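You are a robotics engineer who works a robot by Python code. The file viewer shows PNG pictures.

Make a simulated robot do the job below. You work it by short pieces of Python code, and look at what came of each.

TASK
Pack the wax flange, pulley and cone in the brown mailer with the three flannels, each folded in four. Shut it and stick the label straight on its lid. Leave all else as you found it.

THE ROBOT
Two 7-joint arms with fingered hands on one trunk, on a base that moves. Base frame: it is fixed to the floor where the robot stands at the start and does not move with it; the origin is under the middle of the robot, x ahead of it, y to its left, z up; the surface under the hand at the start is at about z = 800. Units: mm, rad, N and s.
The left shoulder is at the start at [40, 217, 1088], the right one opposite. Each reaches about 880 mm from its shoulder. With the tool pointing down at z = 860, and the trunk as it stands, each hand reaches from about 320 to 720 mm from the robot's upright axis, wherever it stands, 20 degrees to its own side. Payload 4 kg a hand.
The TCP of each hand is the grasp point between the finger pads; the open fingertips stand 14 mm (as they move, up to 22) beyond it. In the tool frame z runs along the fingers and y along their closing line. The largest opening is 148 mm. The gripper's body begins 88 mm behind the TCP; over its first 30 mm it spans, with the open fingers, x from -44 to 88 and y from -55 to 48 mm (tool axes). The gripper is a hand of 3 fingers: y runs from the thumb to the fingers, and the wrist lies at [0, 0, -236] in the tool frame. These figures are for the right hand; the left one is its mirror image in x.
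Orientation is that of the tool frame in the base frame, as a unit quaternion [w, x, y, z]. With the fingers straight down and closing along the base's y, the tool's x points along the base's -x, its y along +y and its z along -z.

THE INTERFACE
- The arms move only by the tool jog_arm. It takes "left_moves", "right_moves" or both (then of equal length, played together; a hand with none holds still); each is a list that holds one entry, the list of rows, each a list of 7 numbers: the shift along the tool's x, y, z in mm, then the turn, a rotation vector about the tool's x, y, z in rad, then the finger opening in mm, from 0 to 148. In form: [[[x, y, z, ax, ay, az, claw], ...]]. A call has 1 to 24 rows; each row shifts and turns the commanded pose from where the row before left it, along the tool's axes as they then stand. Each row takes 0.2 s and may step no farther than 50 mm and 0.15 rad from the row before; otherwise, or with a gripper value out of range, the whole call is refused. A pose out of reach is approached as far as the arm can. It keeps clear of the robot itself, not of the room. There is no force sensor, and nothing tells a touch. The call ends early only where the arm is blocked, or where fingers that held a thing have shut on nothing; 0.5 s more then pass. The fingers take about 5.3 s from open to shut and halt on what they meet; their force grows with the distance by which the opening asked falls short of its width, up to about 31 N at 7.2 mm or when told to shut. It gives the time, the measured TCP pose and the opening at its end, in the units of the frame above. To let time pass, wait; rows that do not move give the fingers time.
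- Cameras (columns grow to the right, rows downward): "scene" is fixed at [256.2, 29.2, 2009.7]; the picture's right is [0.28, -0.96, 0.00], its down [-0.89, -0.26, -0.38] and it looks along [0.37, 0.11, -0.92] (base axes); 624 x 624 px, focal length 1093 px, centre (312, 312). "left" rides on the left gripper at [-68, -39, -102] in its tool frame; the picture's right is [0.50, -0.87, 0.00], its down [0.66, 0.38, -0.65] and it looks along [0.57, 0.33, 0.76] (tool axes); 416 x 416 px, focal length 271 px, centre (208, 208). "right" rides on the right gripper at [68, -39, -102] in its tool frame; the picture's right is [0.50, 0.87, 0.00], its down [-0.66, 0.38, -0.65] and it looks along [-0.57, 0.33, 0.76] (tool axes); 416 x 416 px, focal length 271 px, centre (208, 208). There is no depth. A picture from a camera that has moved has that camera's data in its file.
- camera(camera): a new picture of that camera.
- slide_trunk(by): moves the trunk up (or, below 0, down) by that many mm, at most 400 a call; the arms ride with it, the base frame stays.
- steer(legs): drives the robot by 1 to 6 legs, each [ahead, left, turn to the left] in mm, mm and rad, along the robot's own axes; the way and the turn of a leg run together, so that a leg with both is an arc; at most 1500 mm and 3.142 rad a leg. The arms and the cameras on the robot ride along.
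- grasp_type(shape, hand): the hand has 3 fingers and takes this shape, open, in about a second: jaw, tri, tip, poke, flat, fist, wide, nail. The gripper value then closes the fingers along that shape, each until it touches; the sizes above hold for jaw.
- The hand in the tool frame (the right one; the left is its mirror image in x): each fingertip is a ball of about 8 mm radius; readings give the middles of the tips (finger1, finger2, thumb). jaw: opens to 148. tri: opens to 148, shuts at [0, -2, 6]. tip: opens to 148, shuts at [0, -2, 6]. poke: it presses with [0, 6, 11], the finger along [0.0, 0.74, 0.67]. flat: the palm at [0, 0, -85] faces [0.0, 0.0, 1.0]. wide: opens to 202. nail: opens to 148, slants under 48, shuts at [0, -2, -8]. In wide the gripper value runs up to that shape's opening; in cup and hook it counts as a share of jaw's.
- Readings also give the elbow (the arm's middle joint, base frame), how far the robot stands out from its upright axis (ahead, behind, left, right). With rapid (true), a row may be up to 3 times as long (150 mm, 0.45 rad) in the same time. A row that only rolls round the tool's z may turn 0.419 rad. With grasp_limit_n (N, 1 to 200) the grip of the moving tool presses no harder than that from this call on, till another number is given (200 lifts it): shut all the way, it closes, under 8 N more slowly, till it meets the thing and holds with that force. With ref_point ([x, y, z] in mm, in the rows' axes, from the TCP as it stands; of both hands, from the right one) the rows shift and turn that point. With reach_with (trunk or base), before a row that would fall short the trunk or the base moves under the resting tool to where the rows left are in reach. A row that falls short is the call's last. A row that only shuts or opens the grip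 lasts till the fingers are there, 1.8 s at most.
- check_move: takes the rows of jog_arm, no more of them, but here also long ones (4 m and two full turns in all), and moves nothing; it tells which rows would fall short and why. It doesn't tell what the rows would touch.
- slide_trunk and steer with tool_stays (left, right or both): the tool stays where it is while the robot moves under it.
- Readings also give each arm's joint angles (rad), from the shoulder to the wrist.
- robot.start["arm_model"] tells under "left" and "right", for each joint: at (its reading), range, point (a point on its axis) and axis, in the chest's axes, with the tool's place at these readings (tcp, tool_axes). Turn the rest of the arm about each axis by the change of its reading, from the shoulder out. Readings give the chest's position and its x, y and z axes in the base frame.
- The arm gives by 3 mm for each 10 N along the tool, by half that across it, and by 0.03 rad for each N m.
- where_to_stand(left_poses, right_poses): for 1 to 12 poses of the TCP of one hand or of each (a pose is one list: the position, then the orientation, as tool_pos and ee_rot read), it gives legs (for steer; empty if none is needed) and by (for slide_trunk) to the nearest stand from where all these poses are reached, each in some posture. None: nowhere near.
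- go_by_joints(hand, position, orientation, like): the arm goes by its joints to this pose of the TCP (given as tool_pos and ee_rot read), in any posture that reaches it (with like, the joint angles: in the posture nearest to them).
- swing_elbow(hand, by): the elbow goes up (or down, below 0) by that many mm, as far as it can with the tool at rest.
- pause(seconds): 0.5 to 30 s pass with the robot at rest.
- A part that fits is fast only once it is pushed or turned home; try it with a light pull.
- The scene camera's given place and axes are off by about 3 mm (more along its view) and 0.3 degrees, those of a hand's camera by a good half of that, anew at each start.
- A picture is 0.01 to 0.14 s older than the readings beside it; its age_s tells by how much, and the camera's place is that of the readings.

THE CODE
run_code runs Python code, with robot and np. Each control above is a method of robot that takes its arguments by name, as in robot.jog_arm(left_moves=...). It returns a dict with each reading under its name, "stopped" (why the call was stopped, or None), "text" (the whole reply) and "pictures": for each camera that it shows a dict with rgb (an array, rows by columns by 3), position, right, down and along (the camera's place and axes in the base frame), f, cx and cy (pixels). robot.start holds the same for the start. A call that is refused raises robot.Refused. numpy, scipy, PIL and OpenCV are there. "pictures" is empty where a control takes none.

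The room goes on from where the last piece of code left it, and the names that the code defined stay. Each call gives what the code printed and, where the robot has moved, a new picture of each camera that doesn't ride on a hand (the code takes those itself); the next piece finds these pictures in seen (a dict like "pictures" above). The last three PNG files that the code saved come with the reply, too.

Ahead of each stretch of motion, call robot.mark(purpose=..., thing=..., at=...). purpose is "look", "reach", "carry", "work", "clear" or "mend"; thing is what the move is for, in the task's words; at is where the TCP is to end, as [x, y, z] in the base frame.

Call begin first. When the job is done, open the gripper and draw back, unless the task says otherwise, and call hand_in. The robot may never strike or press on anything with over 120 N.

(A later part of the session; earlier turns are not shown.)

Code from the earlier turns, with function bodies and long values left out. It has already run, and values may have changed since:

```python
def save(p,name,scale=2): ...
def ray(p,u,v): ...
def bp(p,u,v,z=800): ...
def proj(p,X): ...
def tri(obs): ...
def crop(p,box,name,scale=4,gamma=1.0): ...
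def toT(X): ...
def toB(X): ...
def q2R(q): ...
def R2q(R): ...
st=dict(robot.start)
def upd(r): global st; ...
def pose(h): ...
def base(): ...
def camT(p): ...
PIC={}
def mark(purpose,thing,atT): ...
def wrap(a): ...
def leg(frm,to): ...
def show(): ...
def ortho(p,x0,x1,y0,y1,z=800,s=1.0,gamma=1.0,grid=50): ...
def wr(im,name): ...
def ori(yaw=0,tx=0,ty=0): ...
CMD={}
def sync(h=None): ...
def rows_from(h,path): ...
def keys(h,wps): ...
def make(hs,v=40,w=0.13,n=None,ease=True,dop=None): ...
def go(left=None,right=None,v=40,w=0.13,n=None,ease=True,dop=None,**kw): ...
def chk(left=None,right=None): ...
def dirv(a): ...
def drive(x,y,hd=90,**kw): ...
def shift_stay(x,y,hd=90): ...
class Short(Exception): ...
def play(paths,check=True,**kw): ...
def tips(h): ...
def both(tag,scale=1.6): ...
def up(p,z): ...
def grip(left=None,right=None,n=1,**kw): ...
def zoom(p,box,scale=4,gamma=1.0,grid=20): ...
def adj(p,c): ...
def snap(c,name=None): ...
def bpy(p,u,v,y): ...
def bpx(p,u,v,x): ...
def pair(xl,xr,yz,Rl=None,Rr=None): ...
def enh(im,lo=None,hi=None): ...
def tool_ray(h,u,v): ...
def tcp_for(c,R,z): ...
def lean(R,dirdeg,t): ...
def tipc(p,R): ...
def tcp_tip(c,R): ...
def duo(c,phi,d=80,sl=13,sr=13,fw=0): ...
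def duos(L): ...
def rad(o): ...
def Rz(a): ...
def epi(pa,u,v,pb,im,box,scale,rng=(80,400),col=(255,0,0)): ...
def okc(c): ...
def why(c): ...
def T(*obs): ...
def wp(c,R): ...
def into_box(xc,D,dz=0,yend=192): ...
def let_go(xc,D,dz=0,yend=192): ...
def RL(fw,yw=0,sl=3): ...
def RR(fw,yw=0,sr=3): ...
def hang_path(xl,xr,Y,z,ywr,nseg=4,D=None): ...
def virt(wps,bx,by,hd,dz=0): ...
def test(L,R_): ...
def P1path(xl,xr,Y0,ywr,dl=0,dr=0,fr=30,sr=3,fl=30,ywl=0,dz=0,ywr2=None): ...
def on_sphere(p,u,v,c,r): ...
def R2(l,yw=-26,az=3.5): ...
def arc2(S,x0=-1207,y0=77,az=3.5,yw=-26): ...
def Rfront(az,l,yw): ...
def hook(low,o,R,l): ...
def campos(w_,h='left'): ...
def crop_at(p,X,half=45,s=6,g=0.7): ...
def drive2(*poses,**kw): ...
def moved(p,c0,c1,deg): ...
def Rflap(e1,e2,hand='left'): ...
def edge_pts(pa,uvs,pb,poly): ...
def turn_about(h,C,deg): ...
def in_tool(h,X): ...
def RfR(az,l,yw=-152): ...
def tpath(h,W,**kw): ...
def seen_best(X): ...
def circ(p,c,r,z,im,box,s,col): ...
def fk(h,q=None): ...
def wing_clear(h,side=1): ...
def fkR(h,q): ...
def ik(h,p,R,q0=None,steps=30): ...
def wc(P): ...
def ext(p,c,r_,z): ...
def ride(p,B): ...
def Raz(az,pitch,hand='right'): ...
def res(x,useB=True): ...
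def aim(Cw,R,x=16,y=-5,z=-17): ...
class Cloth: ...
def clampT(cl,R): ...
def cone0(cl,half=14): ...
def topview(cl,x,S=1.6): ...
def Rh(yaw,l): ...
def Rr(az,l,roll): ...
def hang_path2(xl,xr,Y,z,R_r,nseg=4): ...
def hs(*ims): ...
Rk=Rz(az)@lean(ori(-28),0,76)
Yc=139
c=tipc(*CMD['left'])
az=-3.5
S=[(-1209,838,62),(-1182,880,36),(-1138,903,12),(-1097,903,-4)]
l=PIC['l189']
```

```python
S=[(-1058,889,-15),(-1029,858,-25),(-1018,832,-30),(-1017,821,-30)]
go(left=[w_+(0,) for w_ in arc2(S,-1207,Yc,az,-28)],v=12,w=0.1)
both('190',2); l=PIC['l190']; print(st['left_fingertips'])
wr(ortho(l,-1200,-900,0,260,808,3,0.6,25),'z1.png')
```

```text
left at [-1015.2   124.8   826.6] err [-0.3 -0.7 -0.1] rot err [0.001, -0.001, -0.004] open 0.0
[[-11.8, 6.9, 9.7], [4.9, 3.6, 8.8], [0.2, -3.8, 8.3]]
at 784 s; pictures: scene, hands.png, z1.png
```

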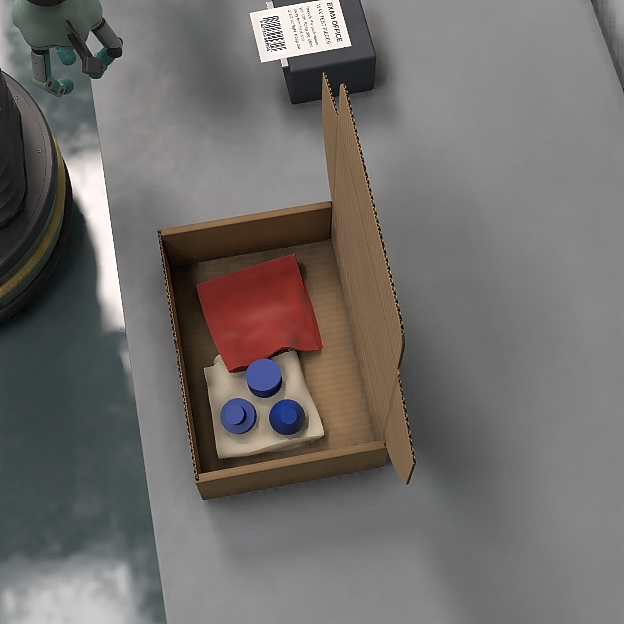

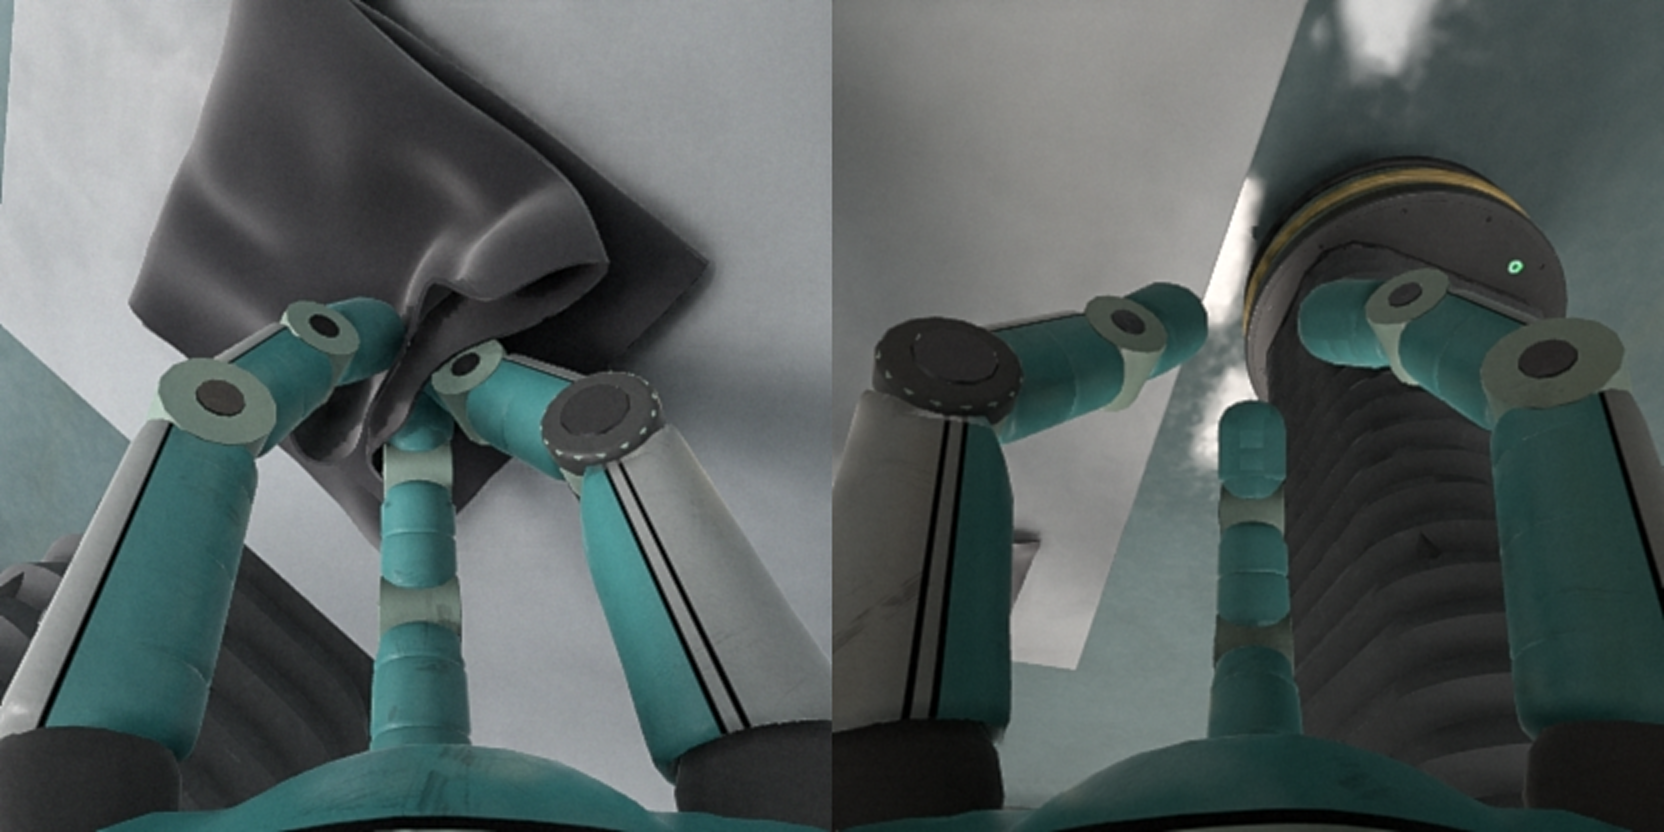

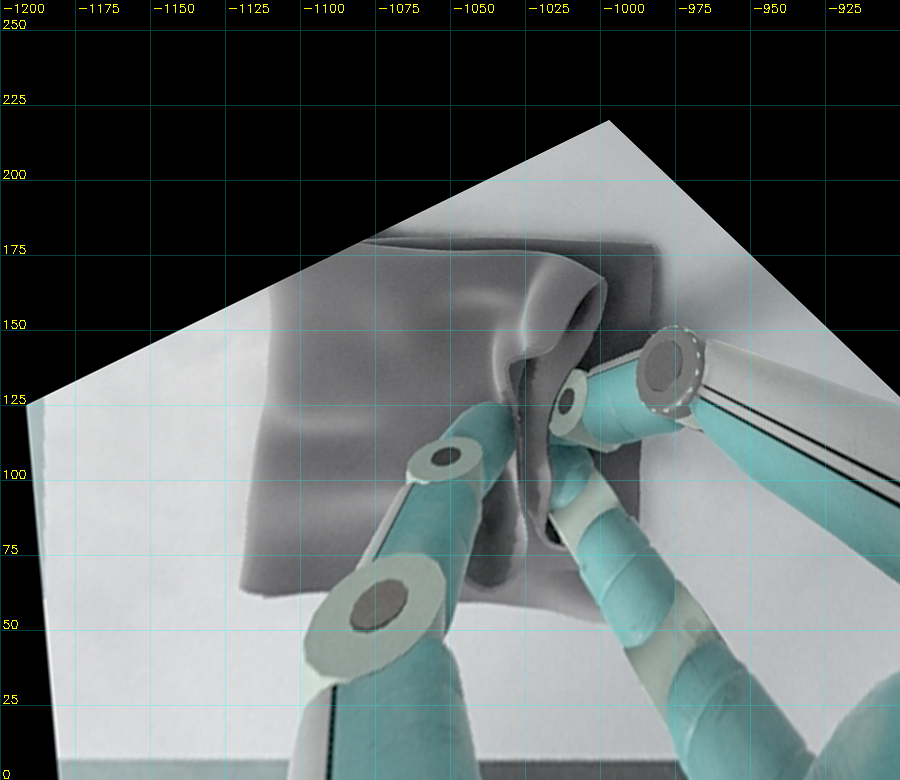

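```python
go(left=[w_+(0,) for w_ in arc2([(-1008,821,-30)],-1207,Yc,az,-28)],v=6)
mark('clear','grey flannel',(-950,122,870))
grip(left=30)
W=arc2([(-990,823,-30),(-965,828,-26),(-945,865,-15)],-1207,Yc,az,-28)
go(left=[W[0]+(30,),W[1]+(32,),W[2]+(45,)],v=11,w=0.1)
both('191',2); l=PIC['l191']
wr(ortho(l,-1200,-900,0,260,812,3,0.6,25),'z1.png')
```

```text
left at [-1006.9   124.1   827.1] err [-1.  -0.8  0.4] rot err [0.001, -0.001, -0.004] open 0.0
left at [-1006.8   124.2   827.1] err [-0.9 -0.7  0.4] rot err [0.001, -0.001, -0.004] open 31.8
left hand would fall short: row 2, 3, 4 (row 2: joint 2 at its end (1 is at the shoulder); short by 6.0 mm and 0.0 rad; another posture of the arm reaches the last pose; with reach_with the robot looks for a place from which the rows are in reach)
left fingertips at the last pose, as now bent (base frame): [[1175.0, 508.0, 871.0], [1136.0, 511.0, 862.0], [1153.0, 475.0, 863.0]]
Traceback (most recent call last):
  File "code304", line 6, in <module>
    go(left=[W[0]+(30,),W[1]+(32,),W[2]+(45,)],v=11,w=0.1)
    ~~^^^^^^^^^^^^^^^^^^^^^^^^^^^^^^^^^^^^^^^^^^^^^^^^^^^^
  File "code7", line 60, in go
    return play(make(hs,v,w,n,ease,dop),**kw)
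  File "code11", line 8, in play
    if 'every row is in reach' not in c: print(c['text']); raise Short('not moved')
                                                           ^^^^^^^^^^^^^^^^^^^^^^^^
Short: not moved
at 786 s; pictures: scene
```

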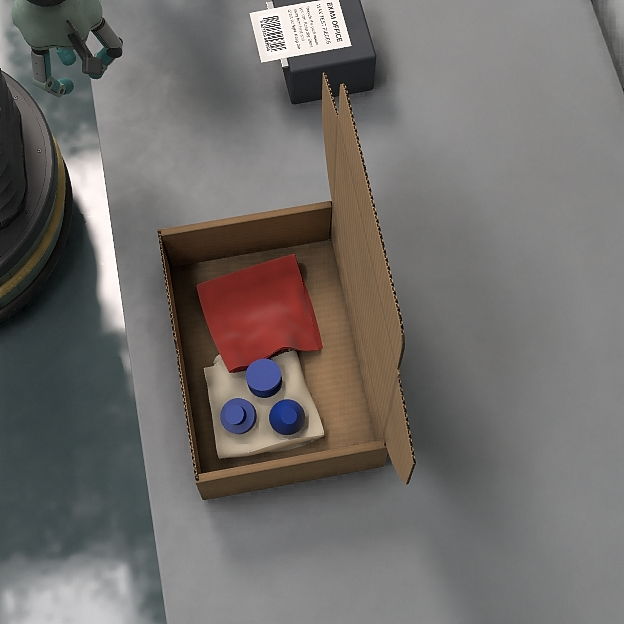

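```python
W=arc2([(-990,823,-24),(-965,826,-16),(-948,862,-6)],-1207,Yc,az,-28)
W=[W[0]+(30,),W[1]+(32,),W[2]+(45,)]; print(test(W,None))
go(left=W,v=11,w=0.1)
both('191',2); l=PIC['l191']
wr(ortho(l,-1200,-900,0,260,812,3,0.6,25),'z1.png')
```

```text
(True, [])
left at [-949.3  120.5  867.4] err [-0.9 -0.9 -0.7] rot err [-0.003, 0.001, -0.007] open 45.6
at 788 s; pictures: scene, hands.png, z1.png
```

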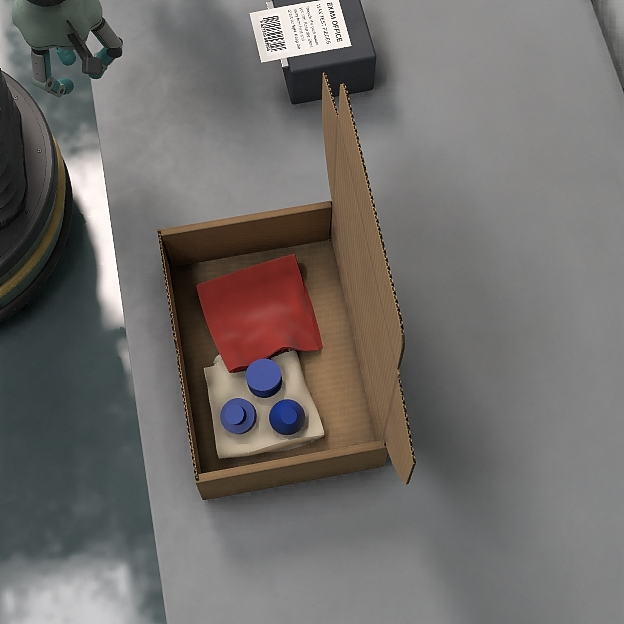

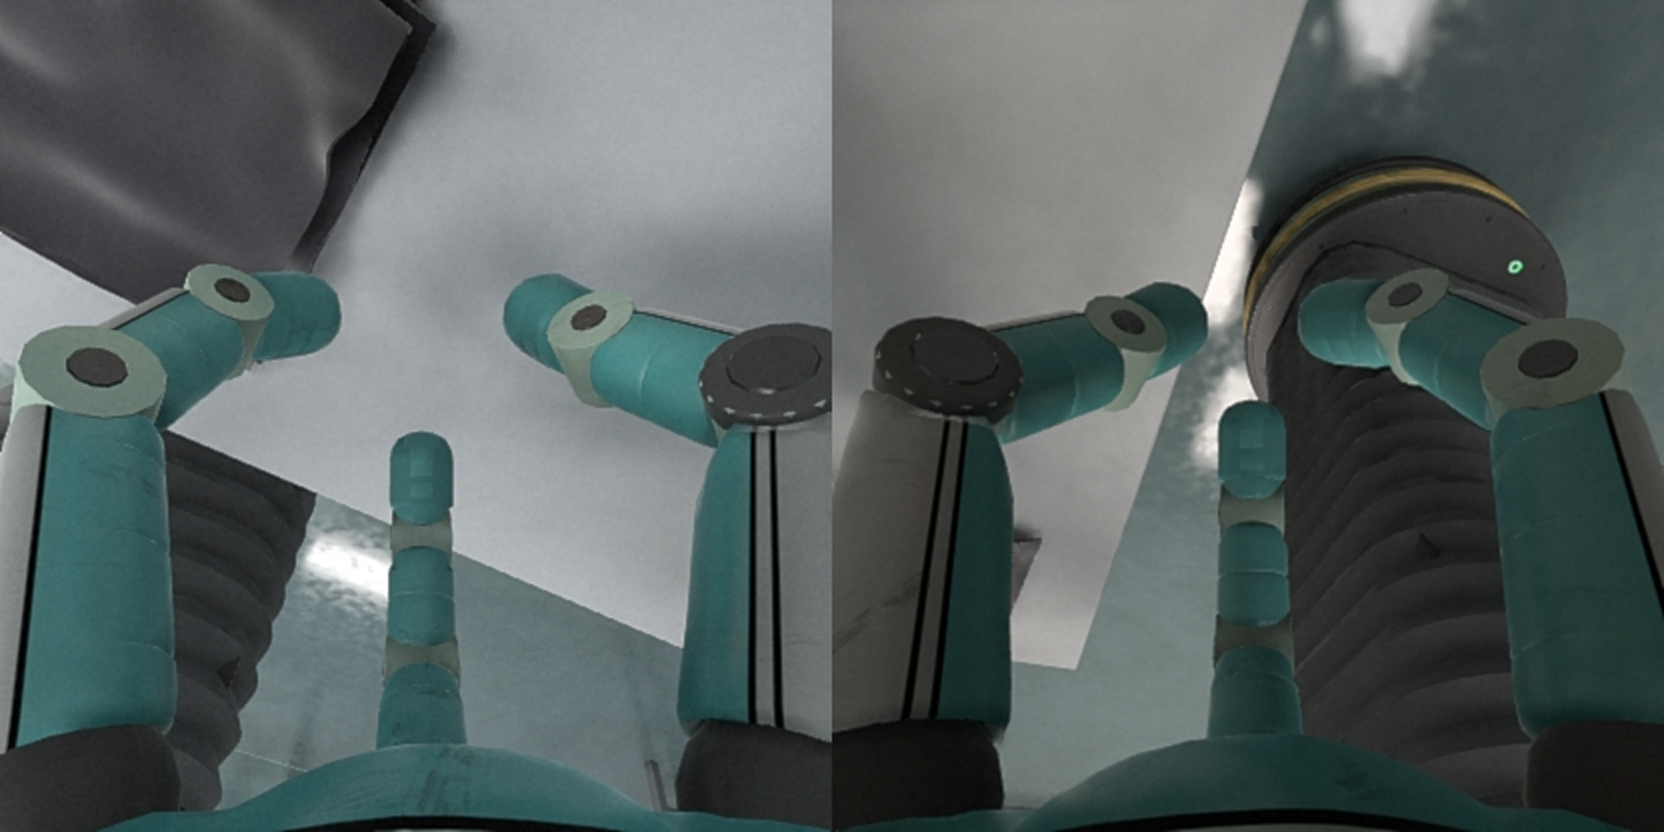

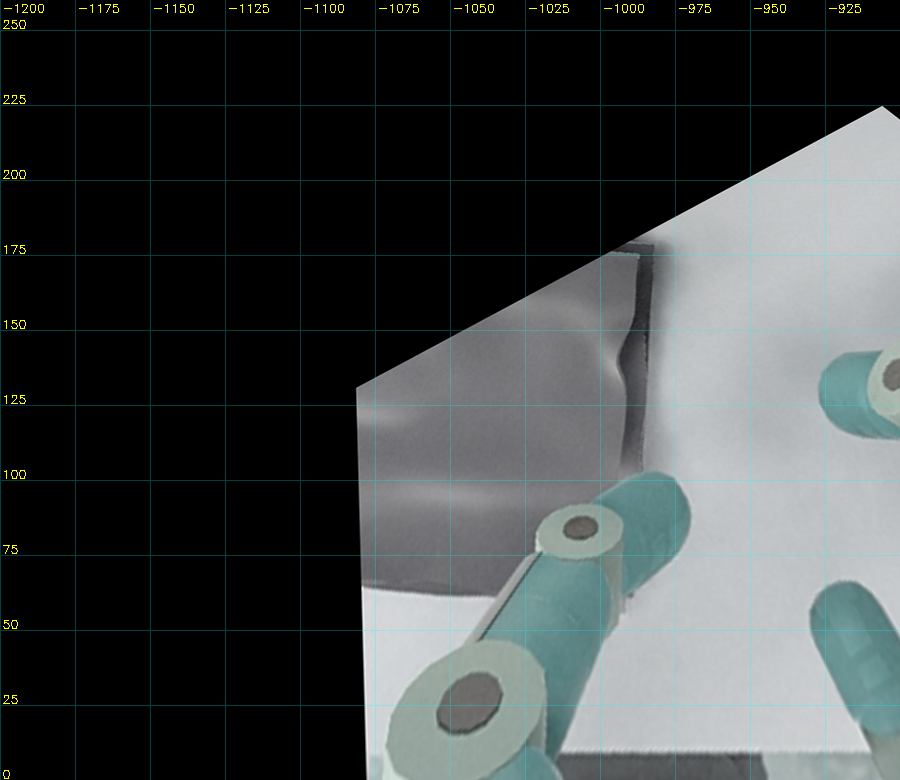

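```python
show()
for y0 in (20,40):
    W=[wp((-1010,128,880),ori(y0-15))+(60,),wp((-1048,130,845),ori(y0))+(60,),wp((-1048,130,811),ori(y0))+(60,),wp((-1075,122,811),ori(y0-50))+(60,),wp((-1110,115,811),ori(y0-90))+(60,),wp((-1158,112,811),ori(y0-90))+(60,),wp((-1170,112,860),ori(y0-85))+(60,),
       wp((-1265,112,850),lean(ori(-35),0,40))+(76,),hook((-1265,112,750),84,lean(ori(-28),0,76),76)]
    print(y0,test(W,None))
```

```text
t 788.5 base [-1058.  -421.] 89.9 chest z 1109.0
left [-949.3  120.5  867.4] y [-0.53 -0.85  0.05] z [-0.11  0.   -0.99] open 45.6 jaw q [1.449, -0.211, -1.332, 0.944, 2.08, -2.264, -1.761] elb [-1164.   -30.  1074.]
right [-718.8   -5.6  934.4] y [-0.17 -0.98  0.01] z [-0.   -0.01 -1.  ] open 27.2 jaw q [2.197, 1.059, -2.18, 2.042, -1.838, 1.682, 0.527] elb [-532. -210. 1213.]
20 (True, [])
40 (True, [])
at 788 s; pictures: scene
```

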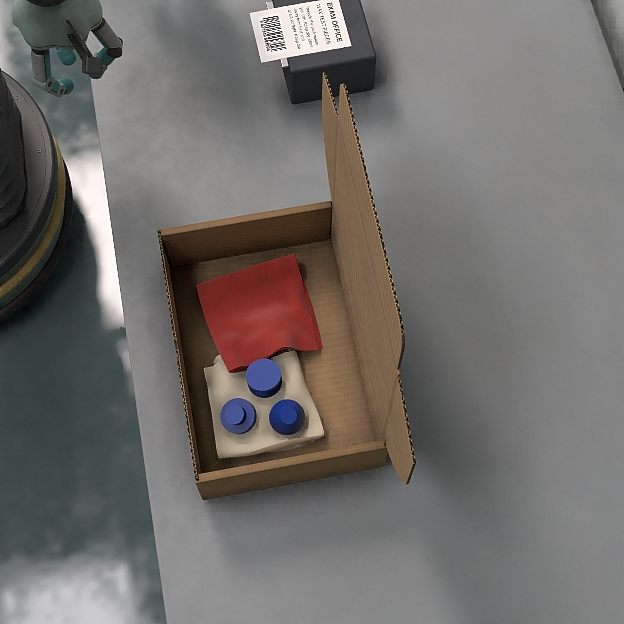

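```python
y0=15
mark('reach','grey flannel',(-1048,128,817))
go(left=[wp((-1000,126,880),ori(-5))+(55,),wp((-1046,128,868),ori(y0))+(60,)],v=20,w=0.12)
l=snap('left','l192'); print(np.round(tips('left')))
wr(hs(zoom(l,[0,0,416,416],2,0.55,0),ortho(l,-1200,-900,0,260,812,3,0.6,25)),'z1.png')
```

```text
left at [-1045.6   124.9   873.9] err [-0.2 -1.1 -0.1] rot err [0.0, 0.0, -0.004] open 60.0
[[-1073.    98.   868.]
 [-1010.   115.   868.]
 [-1055.   162.   868.]]
at 790 s; pictures: scene, z1.png
```

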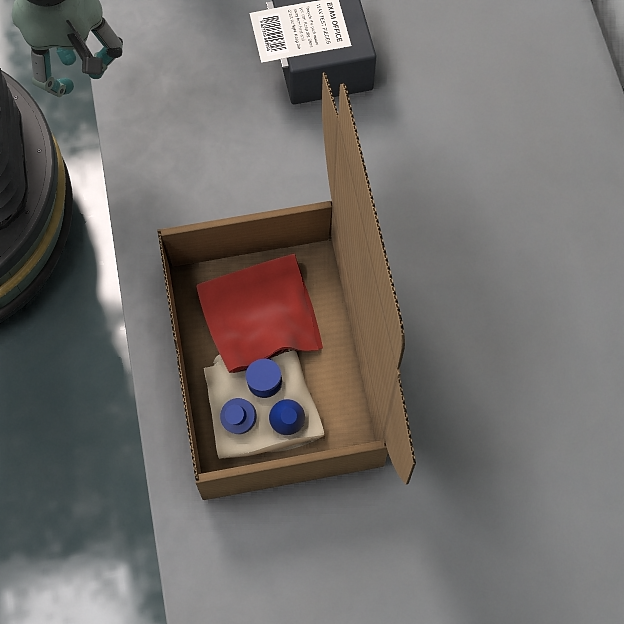

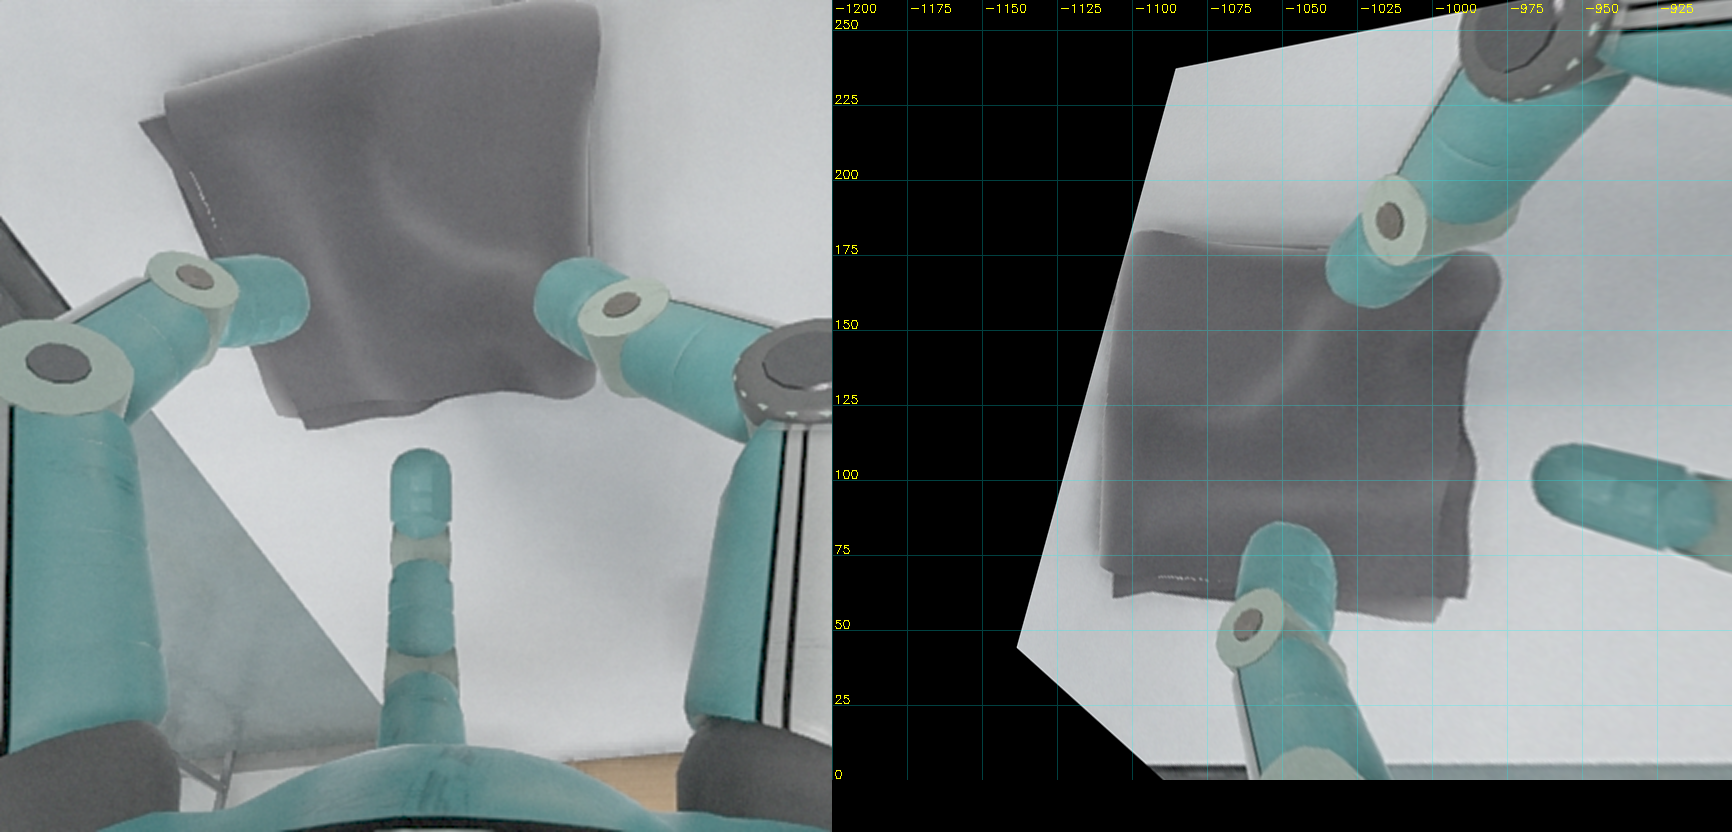

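```python
go(left=[wp((-1046,133,830),ori(y0))+(60,),wp((-1046,133,811),ori(y0))+(60,)],v=12)
print(np.round(tips('left'),1))
mark('carry','grey flannel',(-1163,118,817))
go(left=[wp((-1066,128,811),ori(y0-45))+(60,),wp((-1105,122,811),ori(y0-87))+(60,)],v=10,w=0.1)
l=snap('left','l193'); print(np.round(tips('left'),1))
wr(hs(zoom(l,[0,0,416,416],2,0.55,0),ortho(l,-1260,-960,0,260,808,3,0.6,25)),'z1.png')
```

```text
left at [-1045.6   129.8   818.3] err [-0.1 -1.2  1.3] rot err [0.002, -0.002, -0.006] open 60.2
[[-1072.8   103.3   812.2]
 [-1010.    120.2   812.3]
 [-1055.    167.    812.5]]
left at [-1107.2   120.4   818.3] err [-0.3 -0.9  1.3] rot err [-0.003, 0.0, 0.003] open 60.8
[[-1135.4   146.    812.2]
 [-1115.2    83.    811.9]
 [-1071.3   132.6   813. ]]
at 796 s; pictures: scene, z1.png
```

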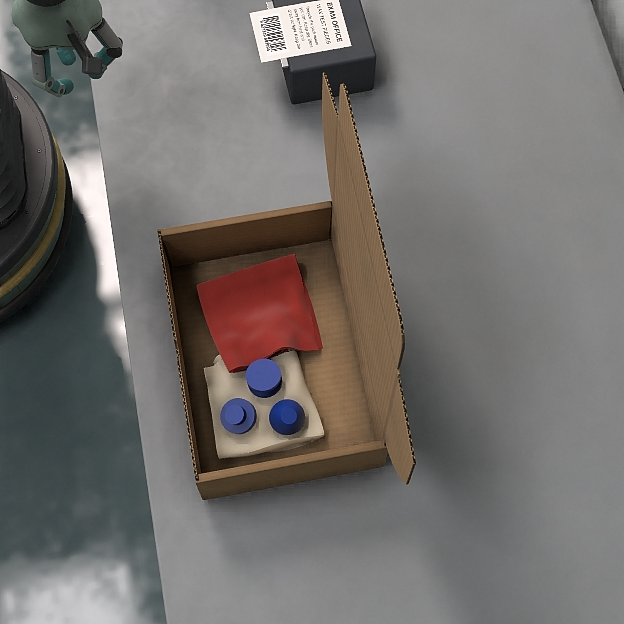

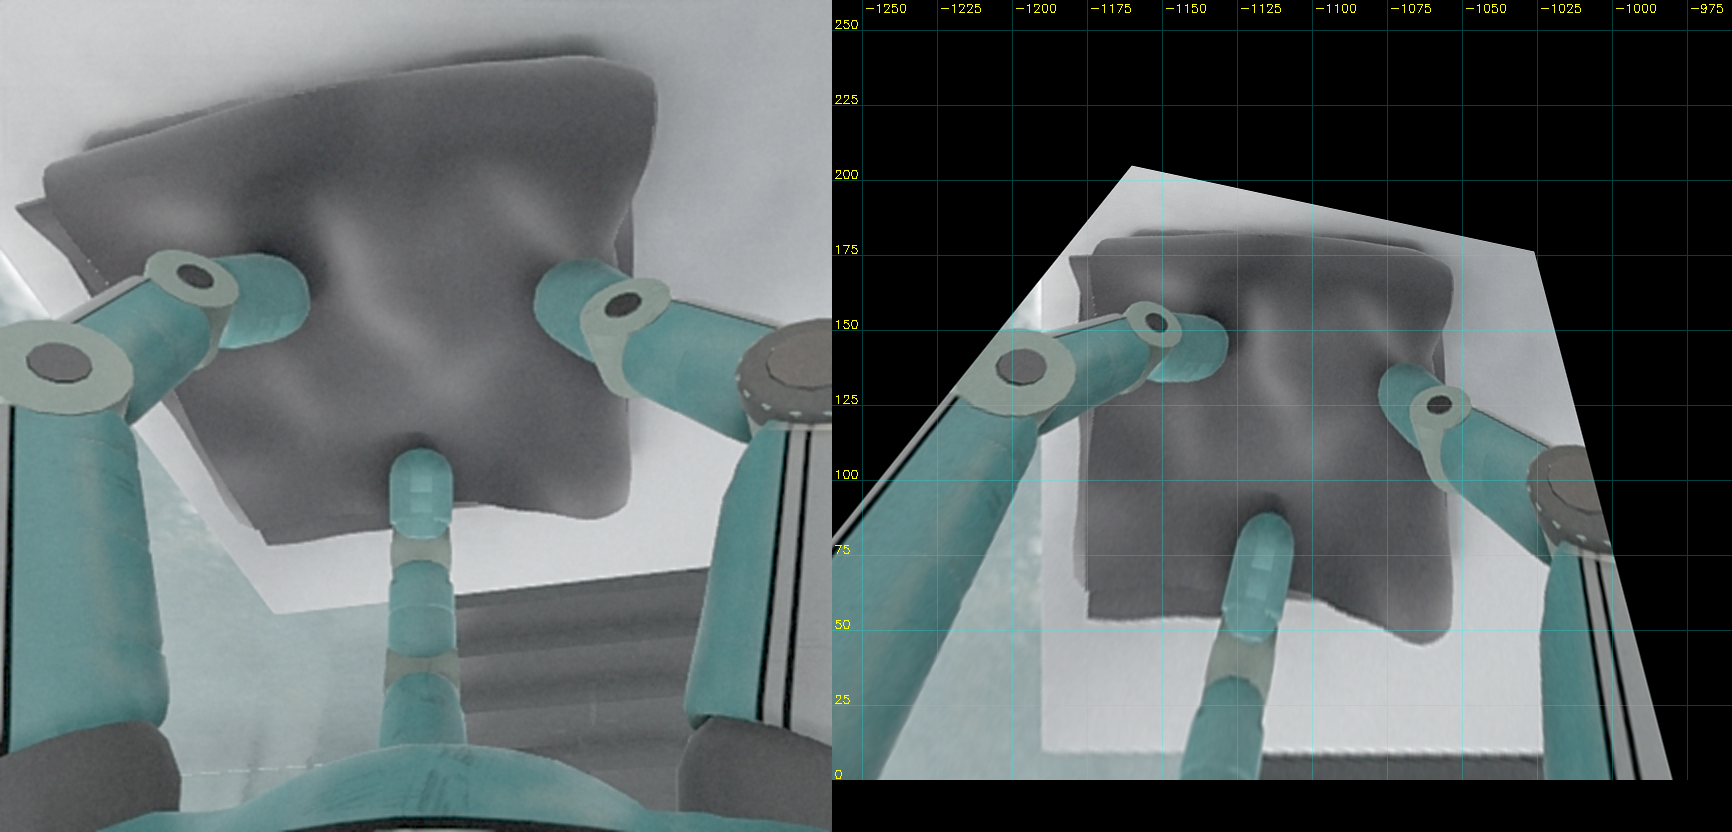

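```python
go(left=[wp((-1161,122,811),ori(y0-87))+(60,)],v=10)
Rk=lean(ori(-28),0,76); Yc=117
mark('reach','grey flannel',(-1215,Yc,815))
go(left=[wp((-1163,122,845),ori(y0-87))+(60,),wp((-1215,120,872),lean(ori(-58),0,15))+(66,),wp((-1275,118,845),lean(ori(-38),0,48))+(76,),hook((-1272,Yc,750),84,Rk,76)],v=24,w=0.12)
l=snap('left','l194'); print(np.round(tips('left'),1))
wr(zoom(l,[120,30,340,270],4.2,0.4,10),'z1.png')
```

```text
left at [-1162.5   120.7   818. ] err [ 0.4 -0.7  1. ] rot err [-0.001, 0.002, 0.001] open 61.4
left at [-1266.9   115.6   798. ] err [-0.7  0.3 -0.1] rot err [-0.001, -0.001, -0.004] open 83.6
[[-1272.5   113.4   748.6]
 [-1254.7    74.3   822.6]
 [-1256.3   159.8   819.4]]
at 802 s; pictures: scene, z1.png
```

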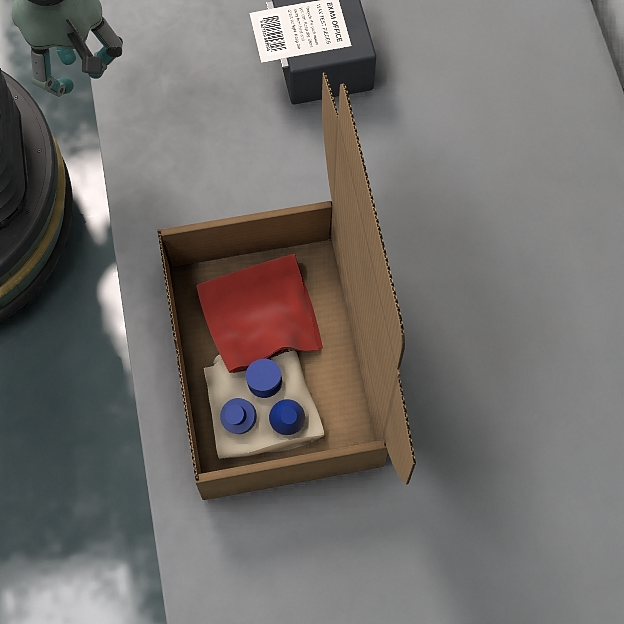

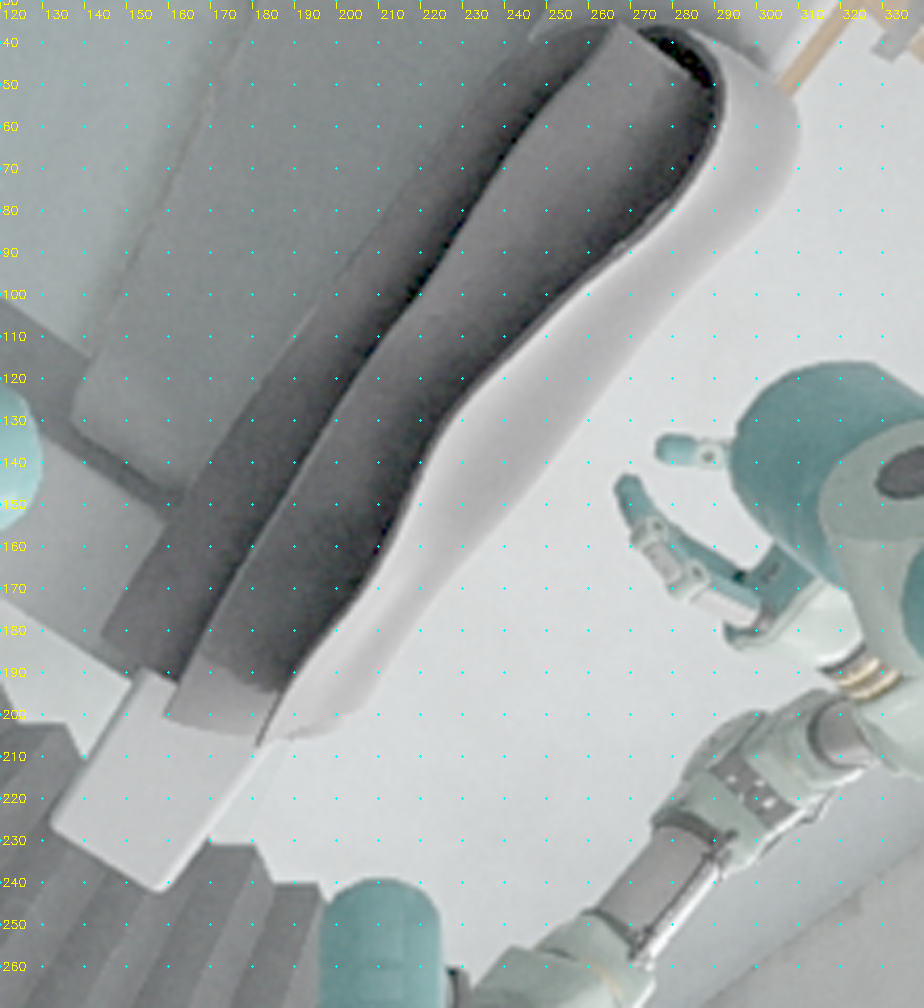

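```python
l4=l
go(left=[hook((-1236,Yc,746),88,Rk,76)],v=12)
l=snap('left','l195'); print(np.round(tips('left'),1))
wr(zoom(l,[100,30,340,290],4,0.4,10),'z1.png')
```

```text
left at [-1229.9   115.3   795.9] err [-0.2  0.1 -0.1] rot err [-0.002, 0.001, -0.005] open 86.6
[[-1236.1   113.6   744.9]
 [-1218.     72.1   820. ]
 [-1218.9   162.1   817.6]]
at 803 s; pictures: scene, z1.png
```

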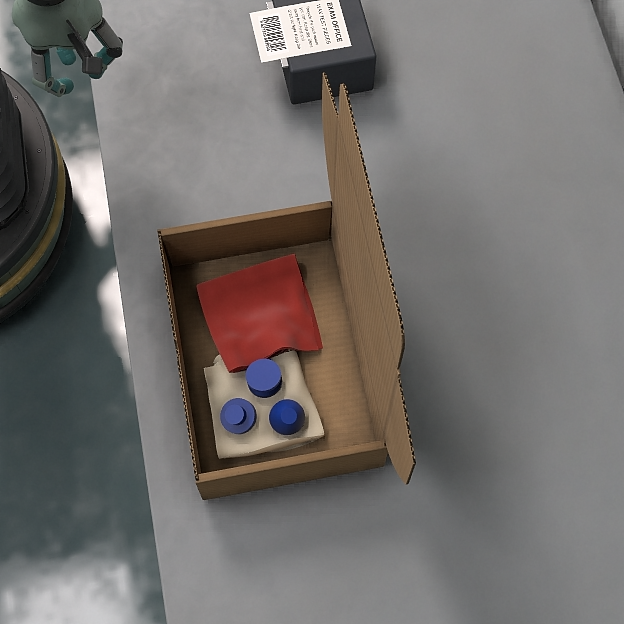

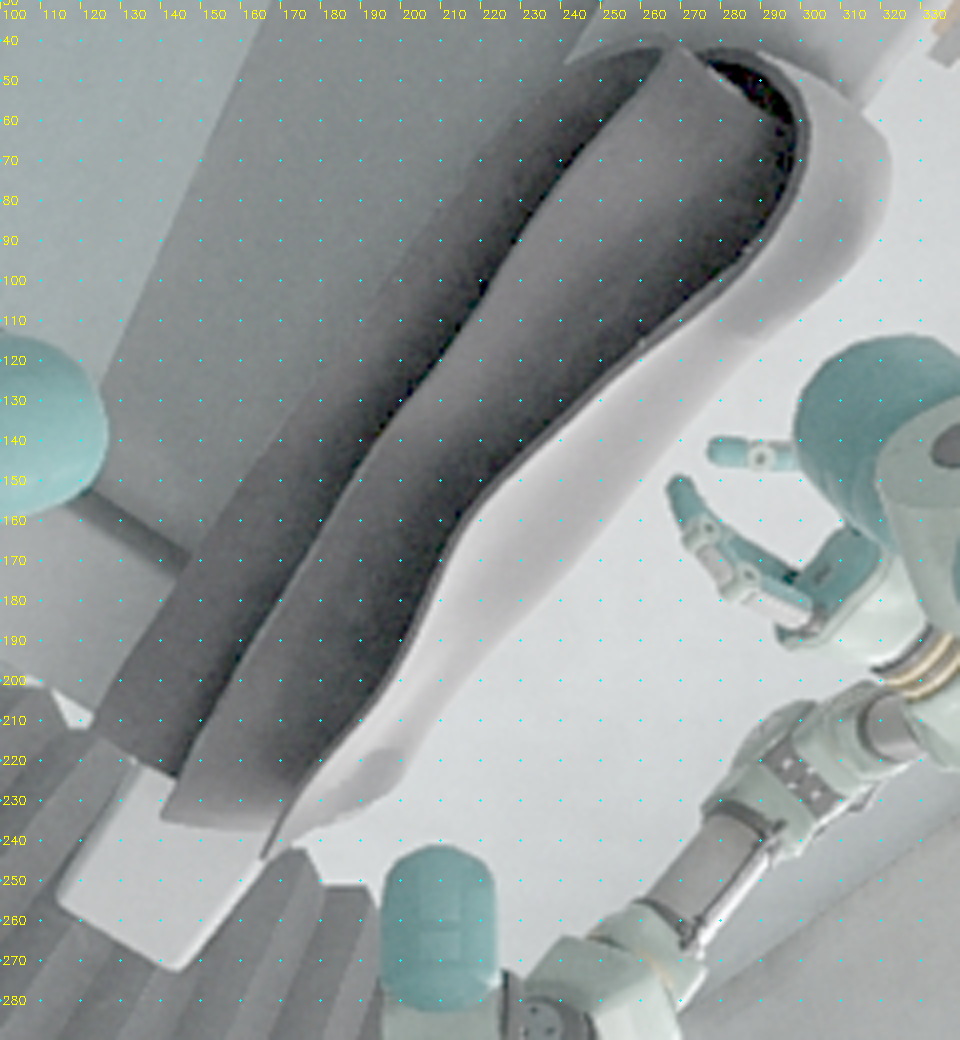

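```python
print('corners'); T((l4,144,181),(l,122,211)); T((l4,159,200),(l,140,234)); T((l4,181,207),(l,165,244)); T((l4,132,225),(l,114,254)); T((l4,267,36),(l,268,41))
print('lowest'); edge_pts(l,[(150,166),(170,139),(190,108),(215,74)],l4,[(144,181),(160,153),(180,122),(200,96),(220,69),(245,43)])
print('middle'); edge_pts(l,[(160,200),(180,167),(200,132),(222,100)],l4,[(159,200),(165,186),(180,161),(200,126),(220,98),(240,65),(267,36)])
print('top'); edge_pts(l,[(190,209),(205,185),(220,155),(250,126)],l4,[(181,207),(189,192),(207,168),(217,148),(228,127),(255,101),(275,85)])
```

```text
corners
[-1219.    63.   763.] err 0.1 from left 63
[-1225.    61.   779.] err 0.1 from left 57
[-1231.    70.   794.] err 0.1 from left 45
[-1200.    -0.   771.] err 0.1 from left 122
[-1202.   176.   779.] err 0.2 from left 68
lowest
(150, 166) [-1131.    42.   753.] 0.0
(170, 139) [-940.  -23.  735.] 1.4
(190, 108) [-1245.   148.   770.] 0.0
(215, 74) [-1036.   117.   752.] 0.8
middle
(160, 200) [-1276.   131.   779.] 1.4
(180, 167) [-1270.   141.   778.] 2.0
(200, 132) [-1232.   137.   777.] 0.0
(222, 100) [-1261.   161.   778.] 0.2
top
(190, 209) [-1238.   106.   792.] 0.0
(205, 185) [-1257.   133.   789.] 0.0
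(220, 155) [-1233.   135.   789.] 0.0
(250, 126) [-1223.   149.   793.] 0.0
at 803 s; pictures: none, as the robot has not moved
```

```python
go(left=[hook((-1228,Yc+2,747),102,Rk,76),hook((-1204,Yc+2,750),102,Rk,76),hook((-1208,Yc+2,763),88,Rk,76),hook((-1212,Yc+2,776),66,Rk,76),hook((-1217,Yc+2,790),40,Rk,76)],v=9,dop=6)
l=snap('left','l196'); print(np.round(tips('left'),1))
wr(zoom(l,[100,50,320,300],4,0.4,10),'z1.png')
```

```text
left at [-1216.7   117.2   816.4] err [-0.1 -0.  -0.3] rot err [-0.001, -0.0, -0.007] open 40.0
[[-1218.7   115.7   794.4]
 [-1209.9    97.5   826.9]
 [-1208.8   141.    827.9]]
at 807 s; pictures: scene, z1.png
```

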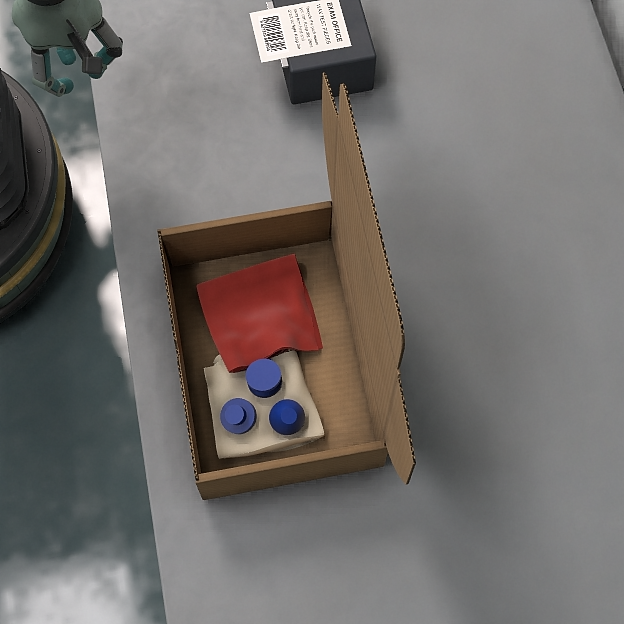

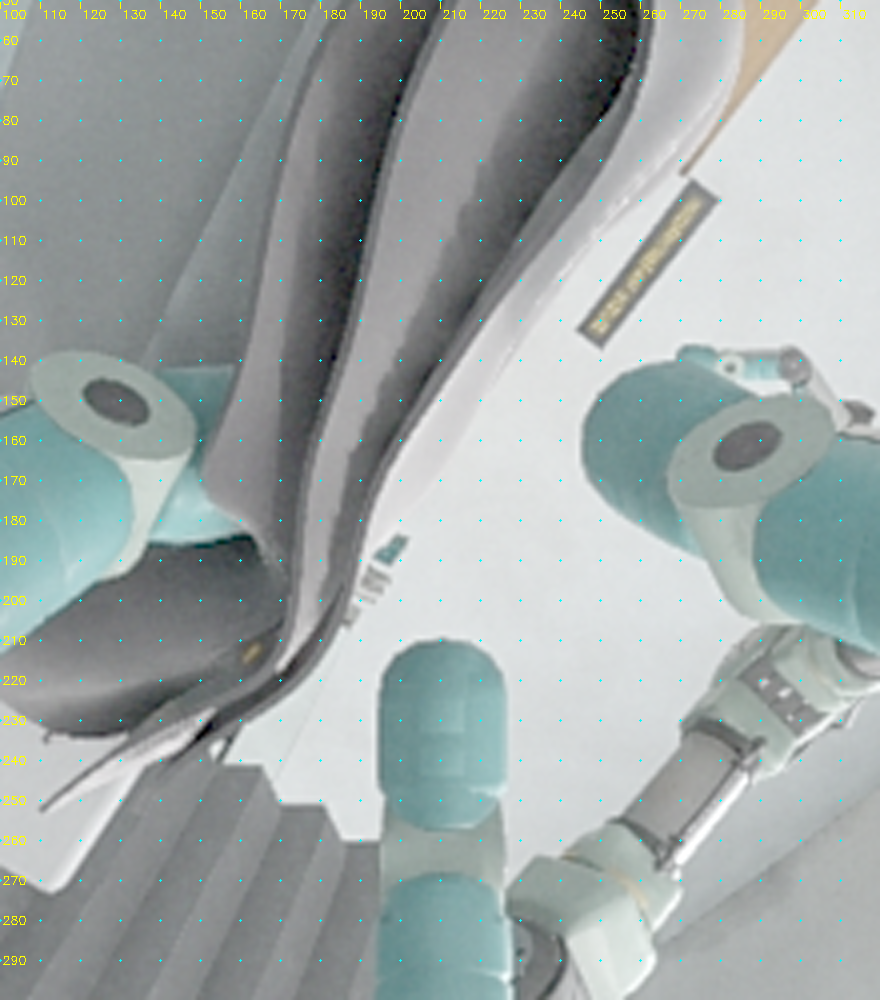

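```python
grip(left=0,grasp_limit_n=12)
print(np.round(tips('left'),1),st['left_fingertips'])
l=snap('left','l197'); wr(zoom(l,[80,50,320,300],4,0.4,10),'z1.png')
```

```text
left at [-1216.6   117.1   816.4] err [-0.1 -0.2 -0.3] rot err [-0.001, -0.0, -0.007] open 0.0
[[-1211.    116.6   805. ]
 [-1207.2   109.9   820.1]
 [-1208.8   125.4   818.9]] [[-8.4, 4.9, 8.2], [8.5, 3.5, 8.3], [-0.1, -9.4, 6.9]]
at 810 s; pictures: scene, z1.png
```

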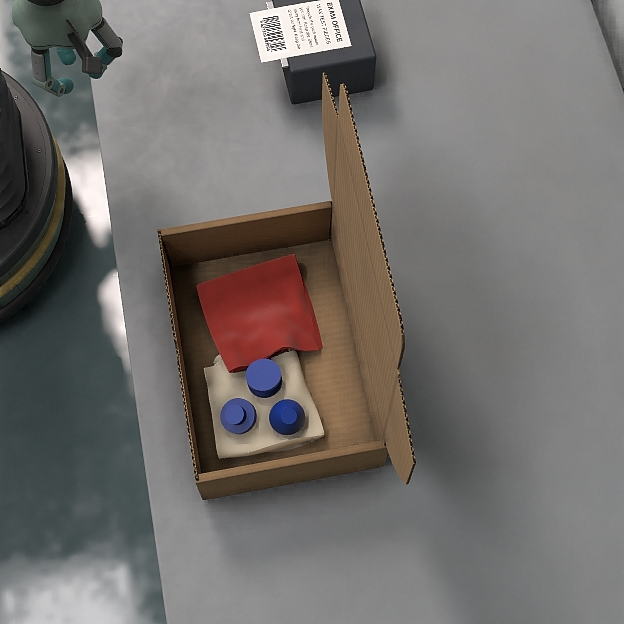

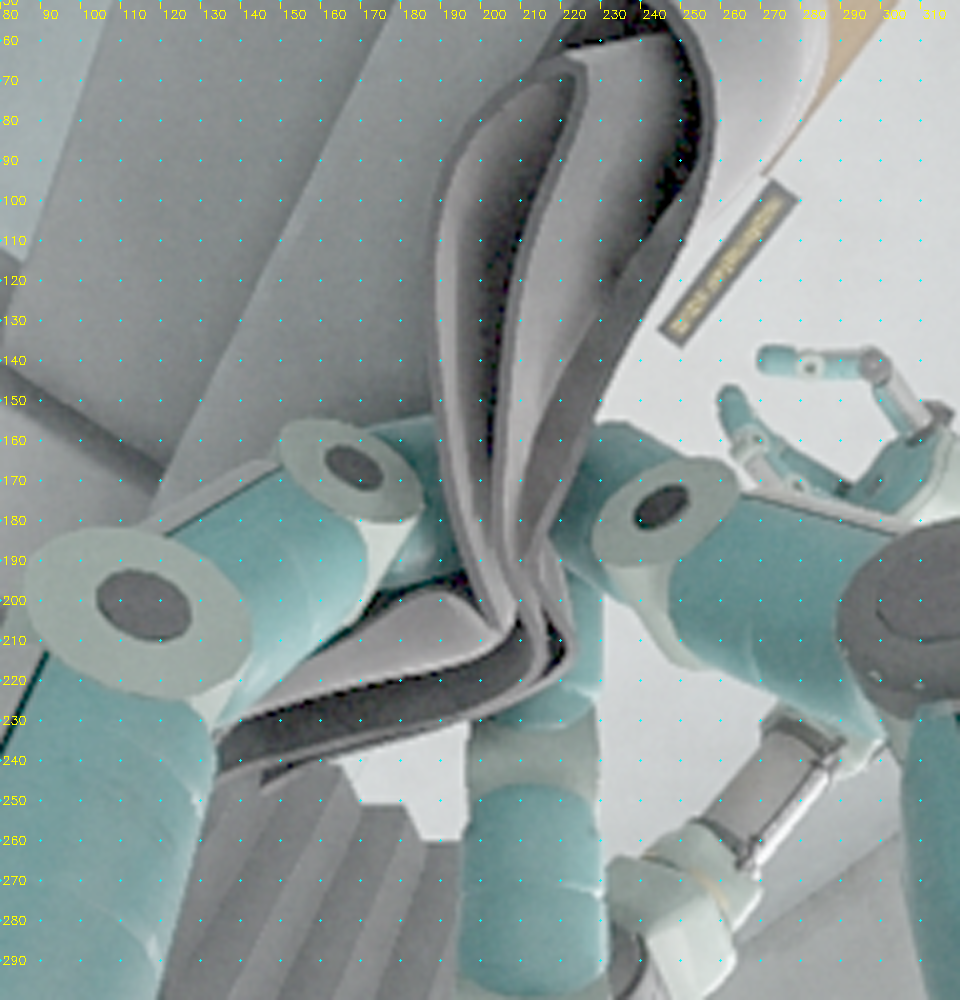

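```python
mark('carry','grey flannel',(-350,140,870))
go(left=[wp((-1207,118,838),lean(ori(-28),0,72))+(0,),wp((-1195,116,868),lean(ori(-28),0,66))+(0,)],v=10,w=0.08)
both('198',2); l=PIC['l198']; print(st['left_fingertips'])
```

```text
left at [-1200.9   114.2   869.3] err [-0.  -0.1 -0.3] rot err [-0.005, -0.002, -0.003] open 0.0
[[-8.4, 4.9, 8.2], [8.5, 3.5, 8.3], [-0.1, -9.4, 6.9]]
at 811 s; pictures: scene, hands.png
```

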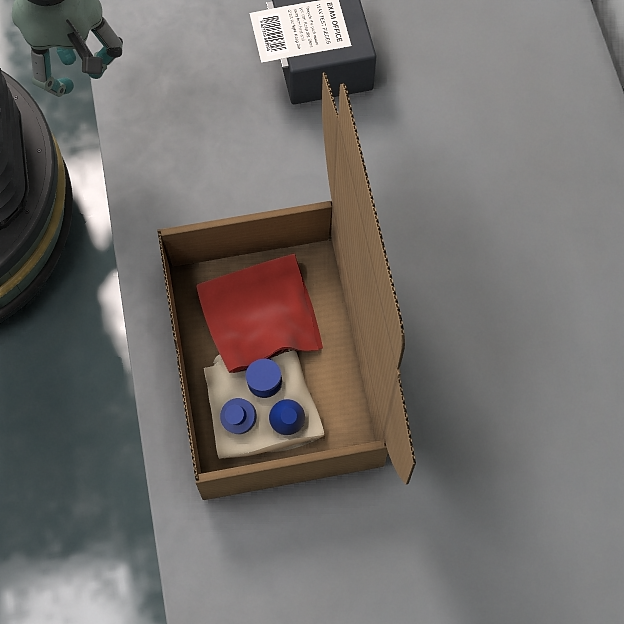

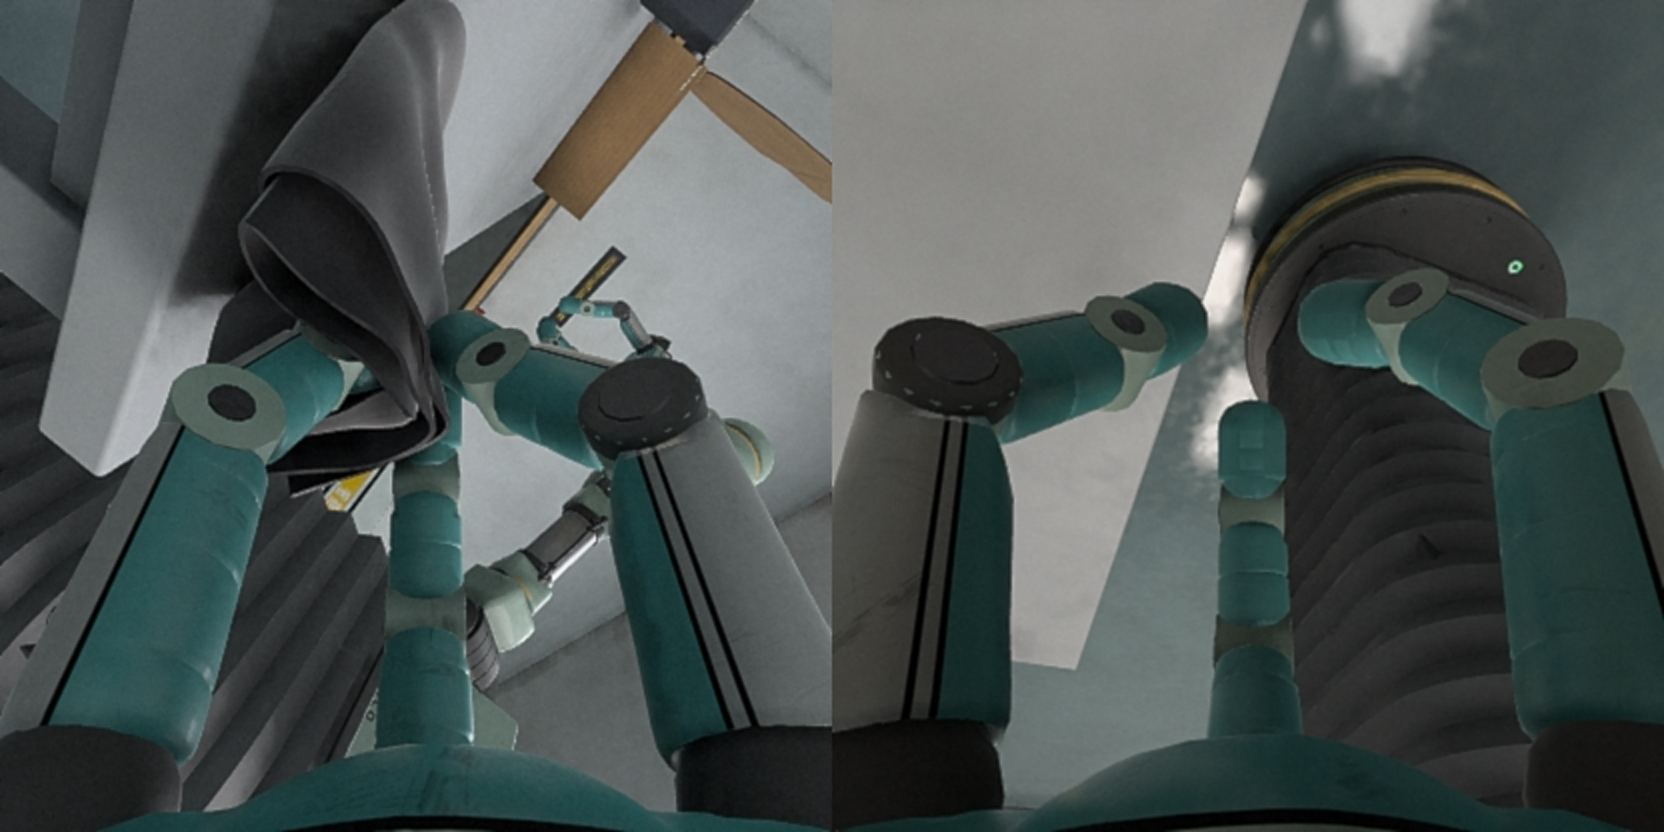

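```python
wr(zoom(l,[80,40,260,260],5,0.35,10),'z1.png')
```

```text
at 811 s; pictures: z1.png
```

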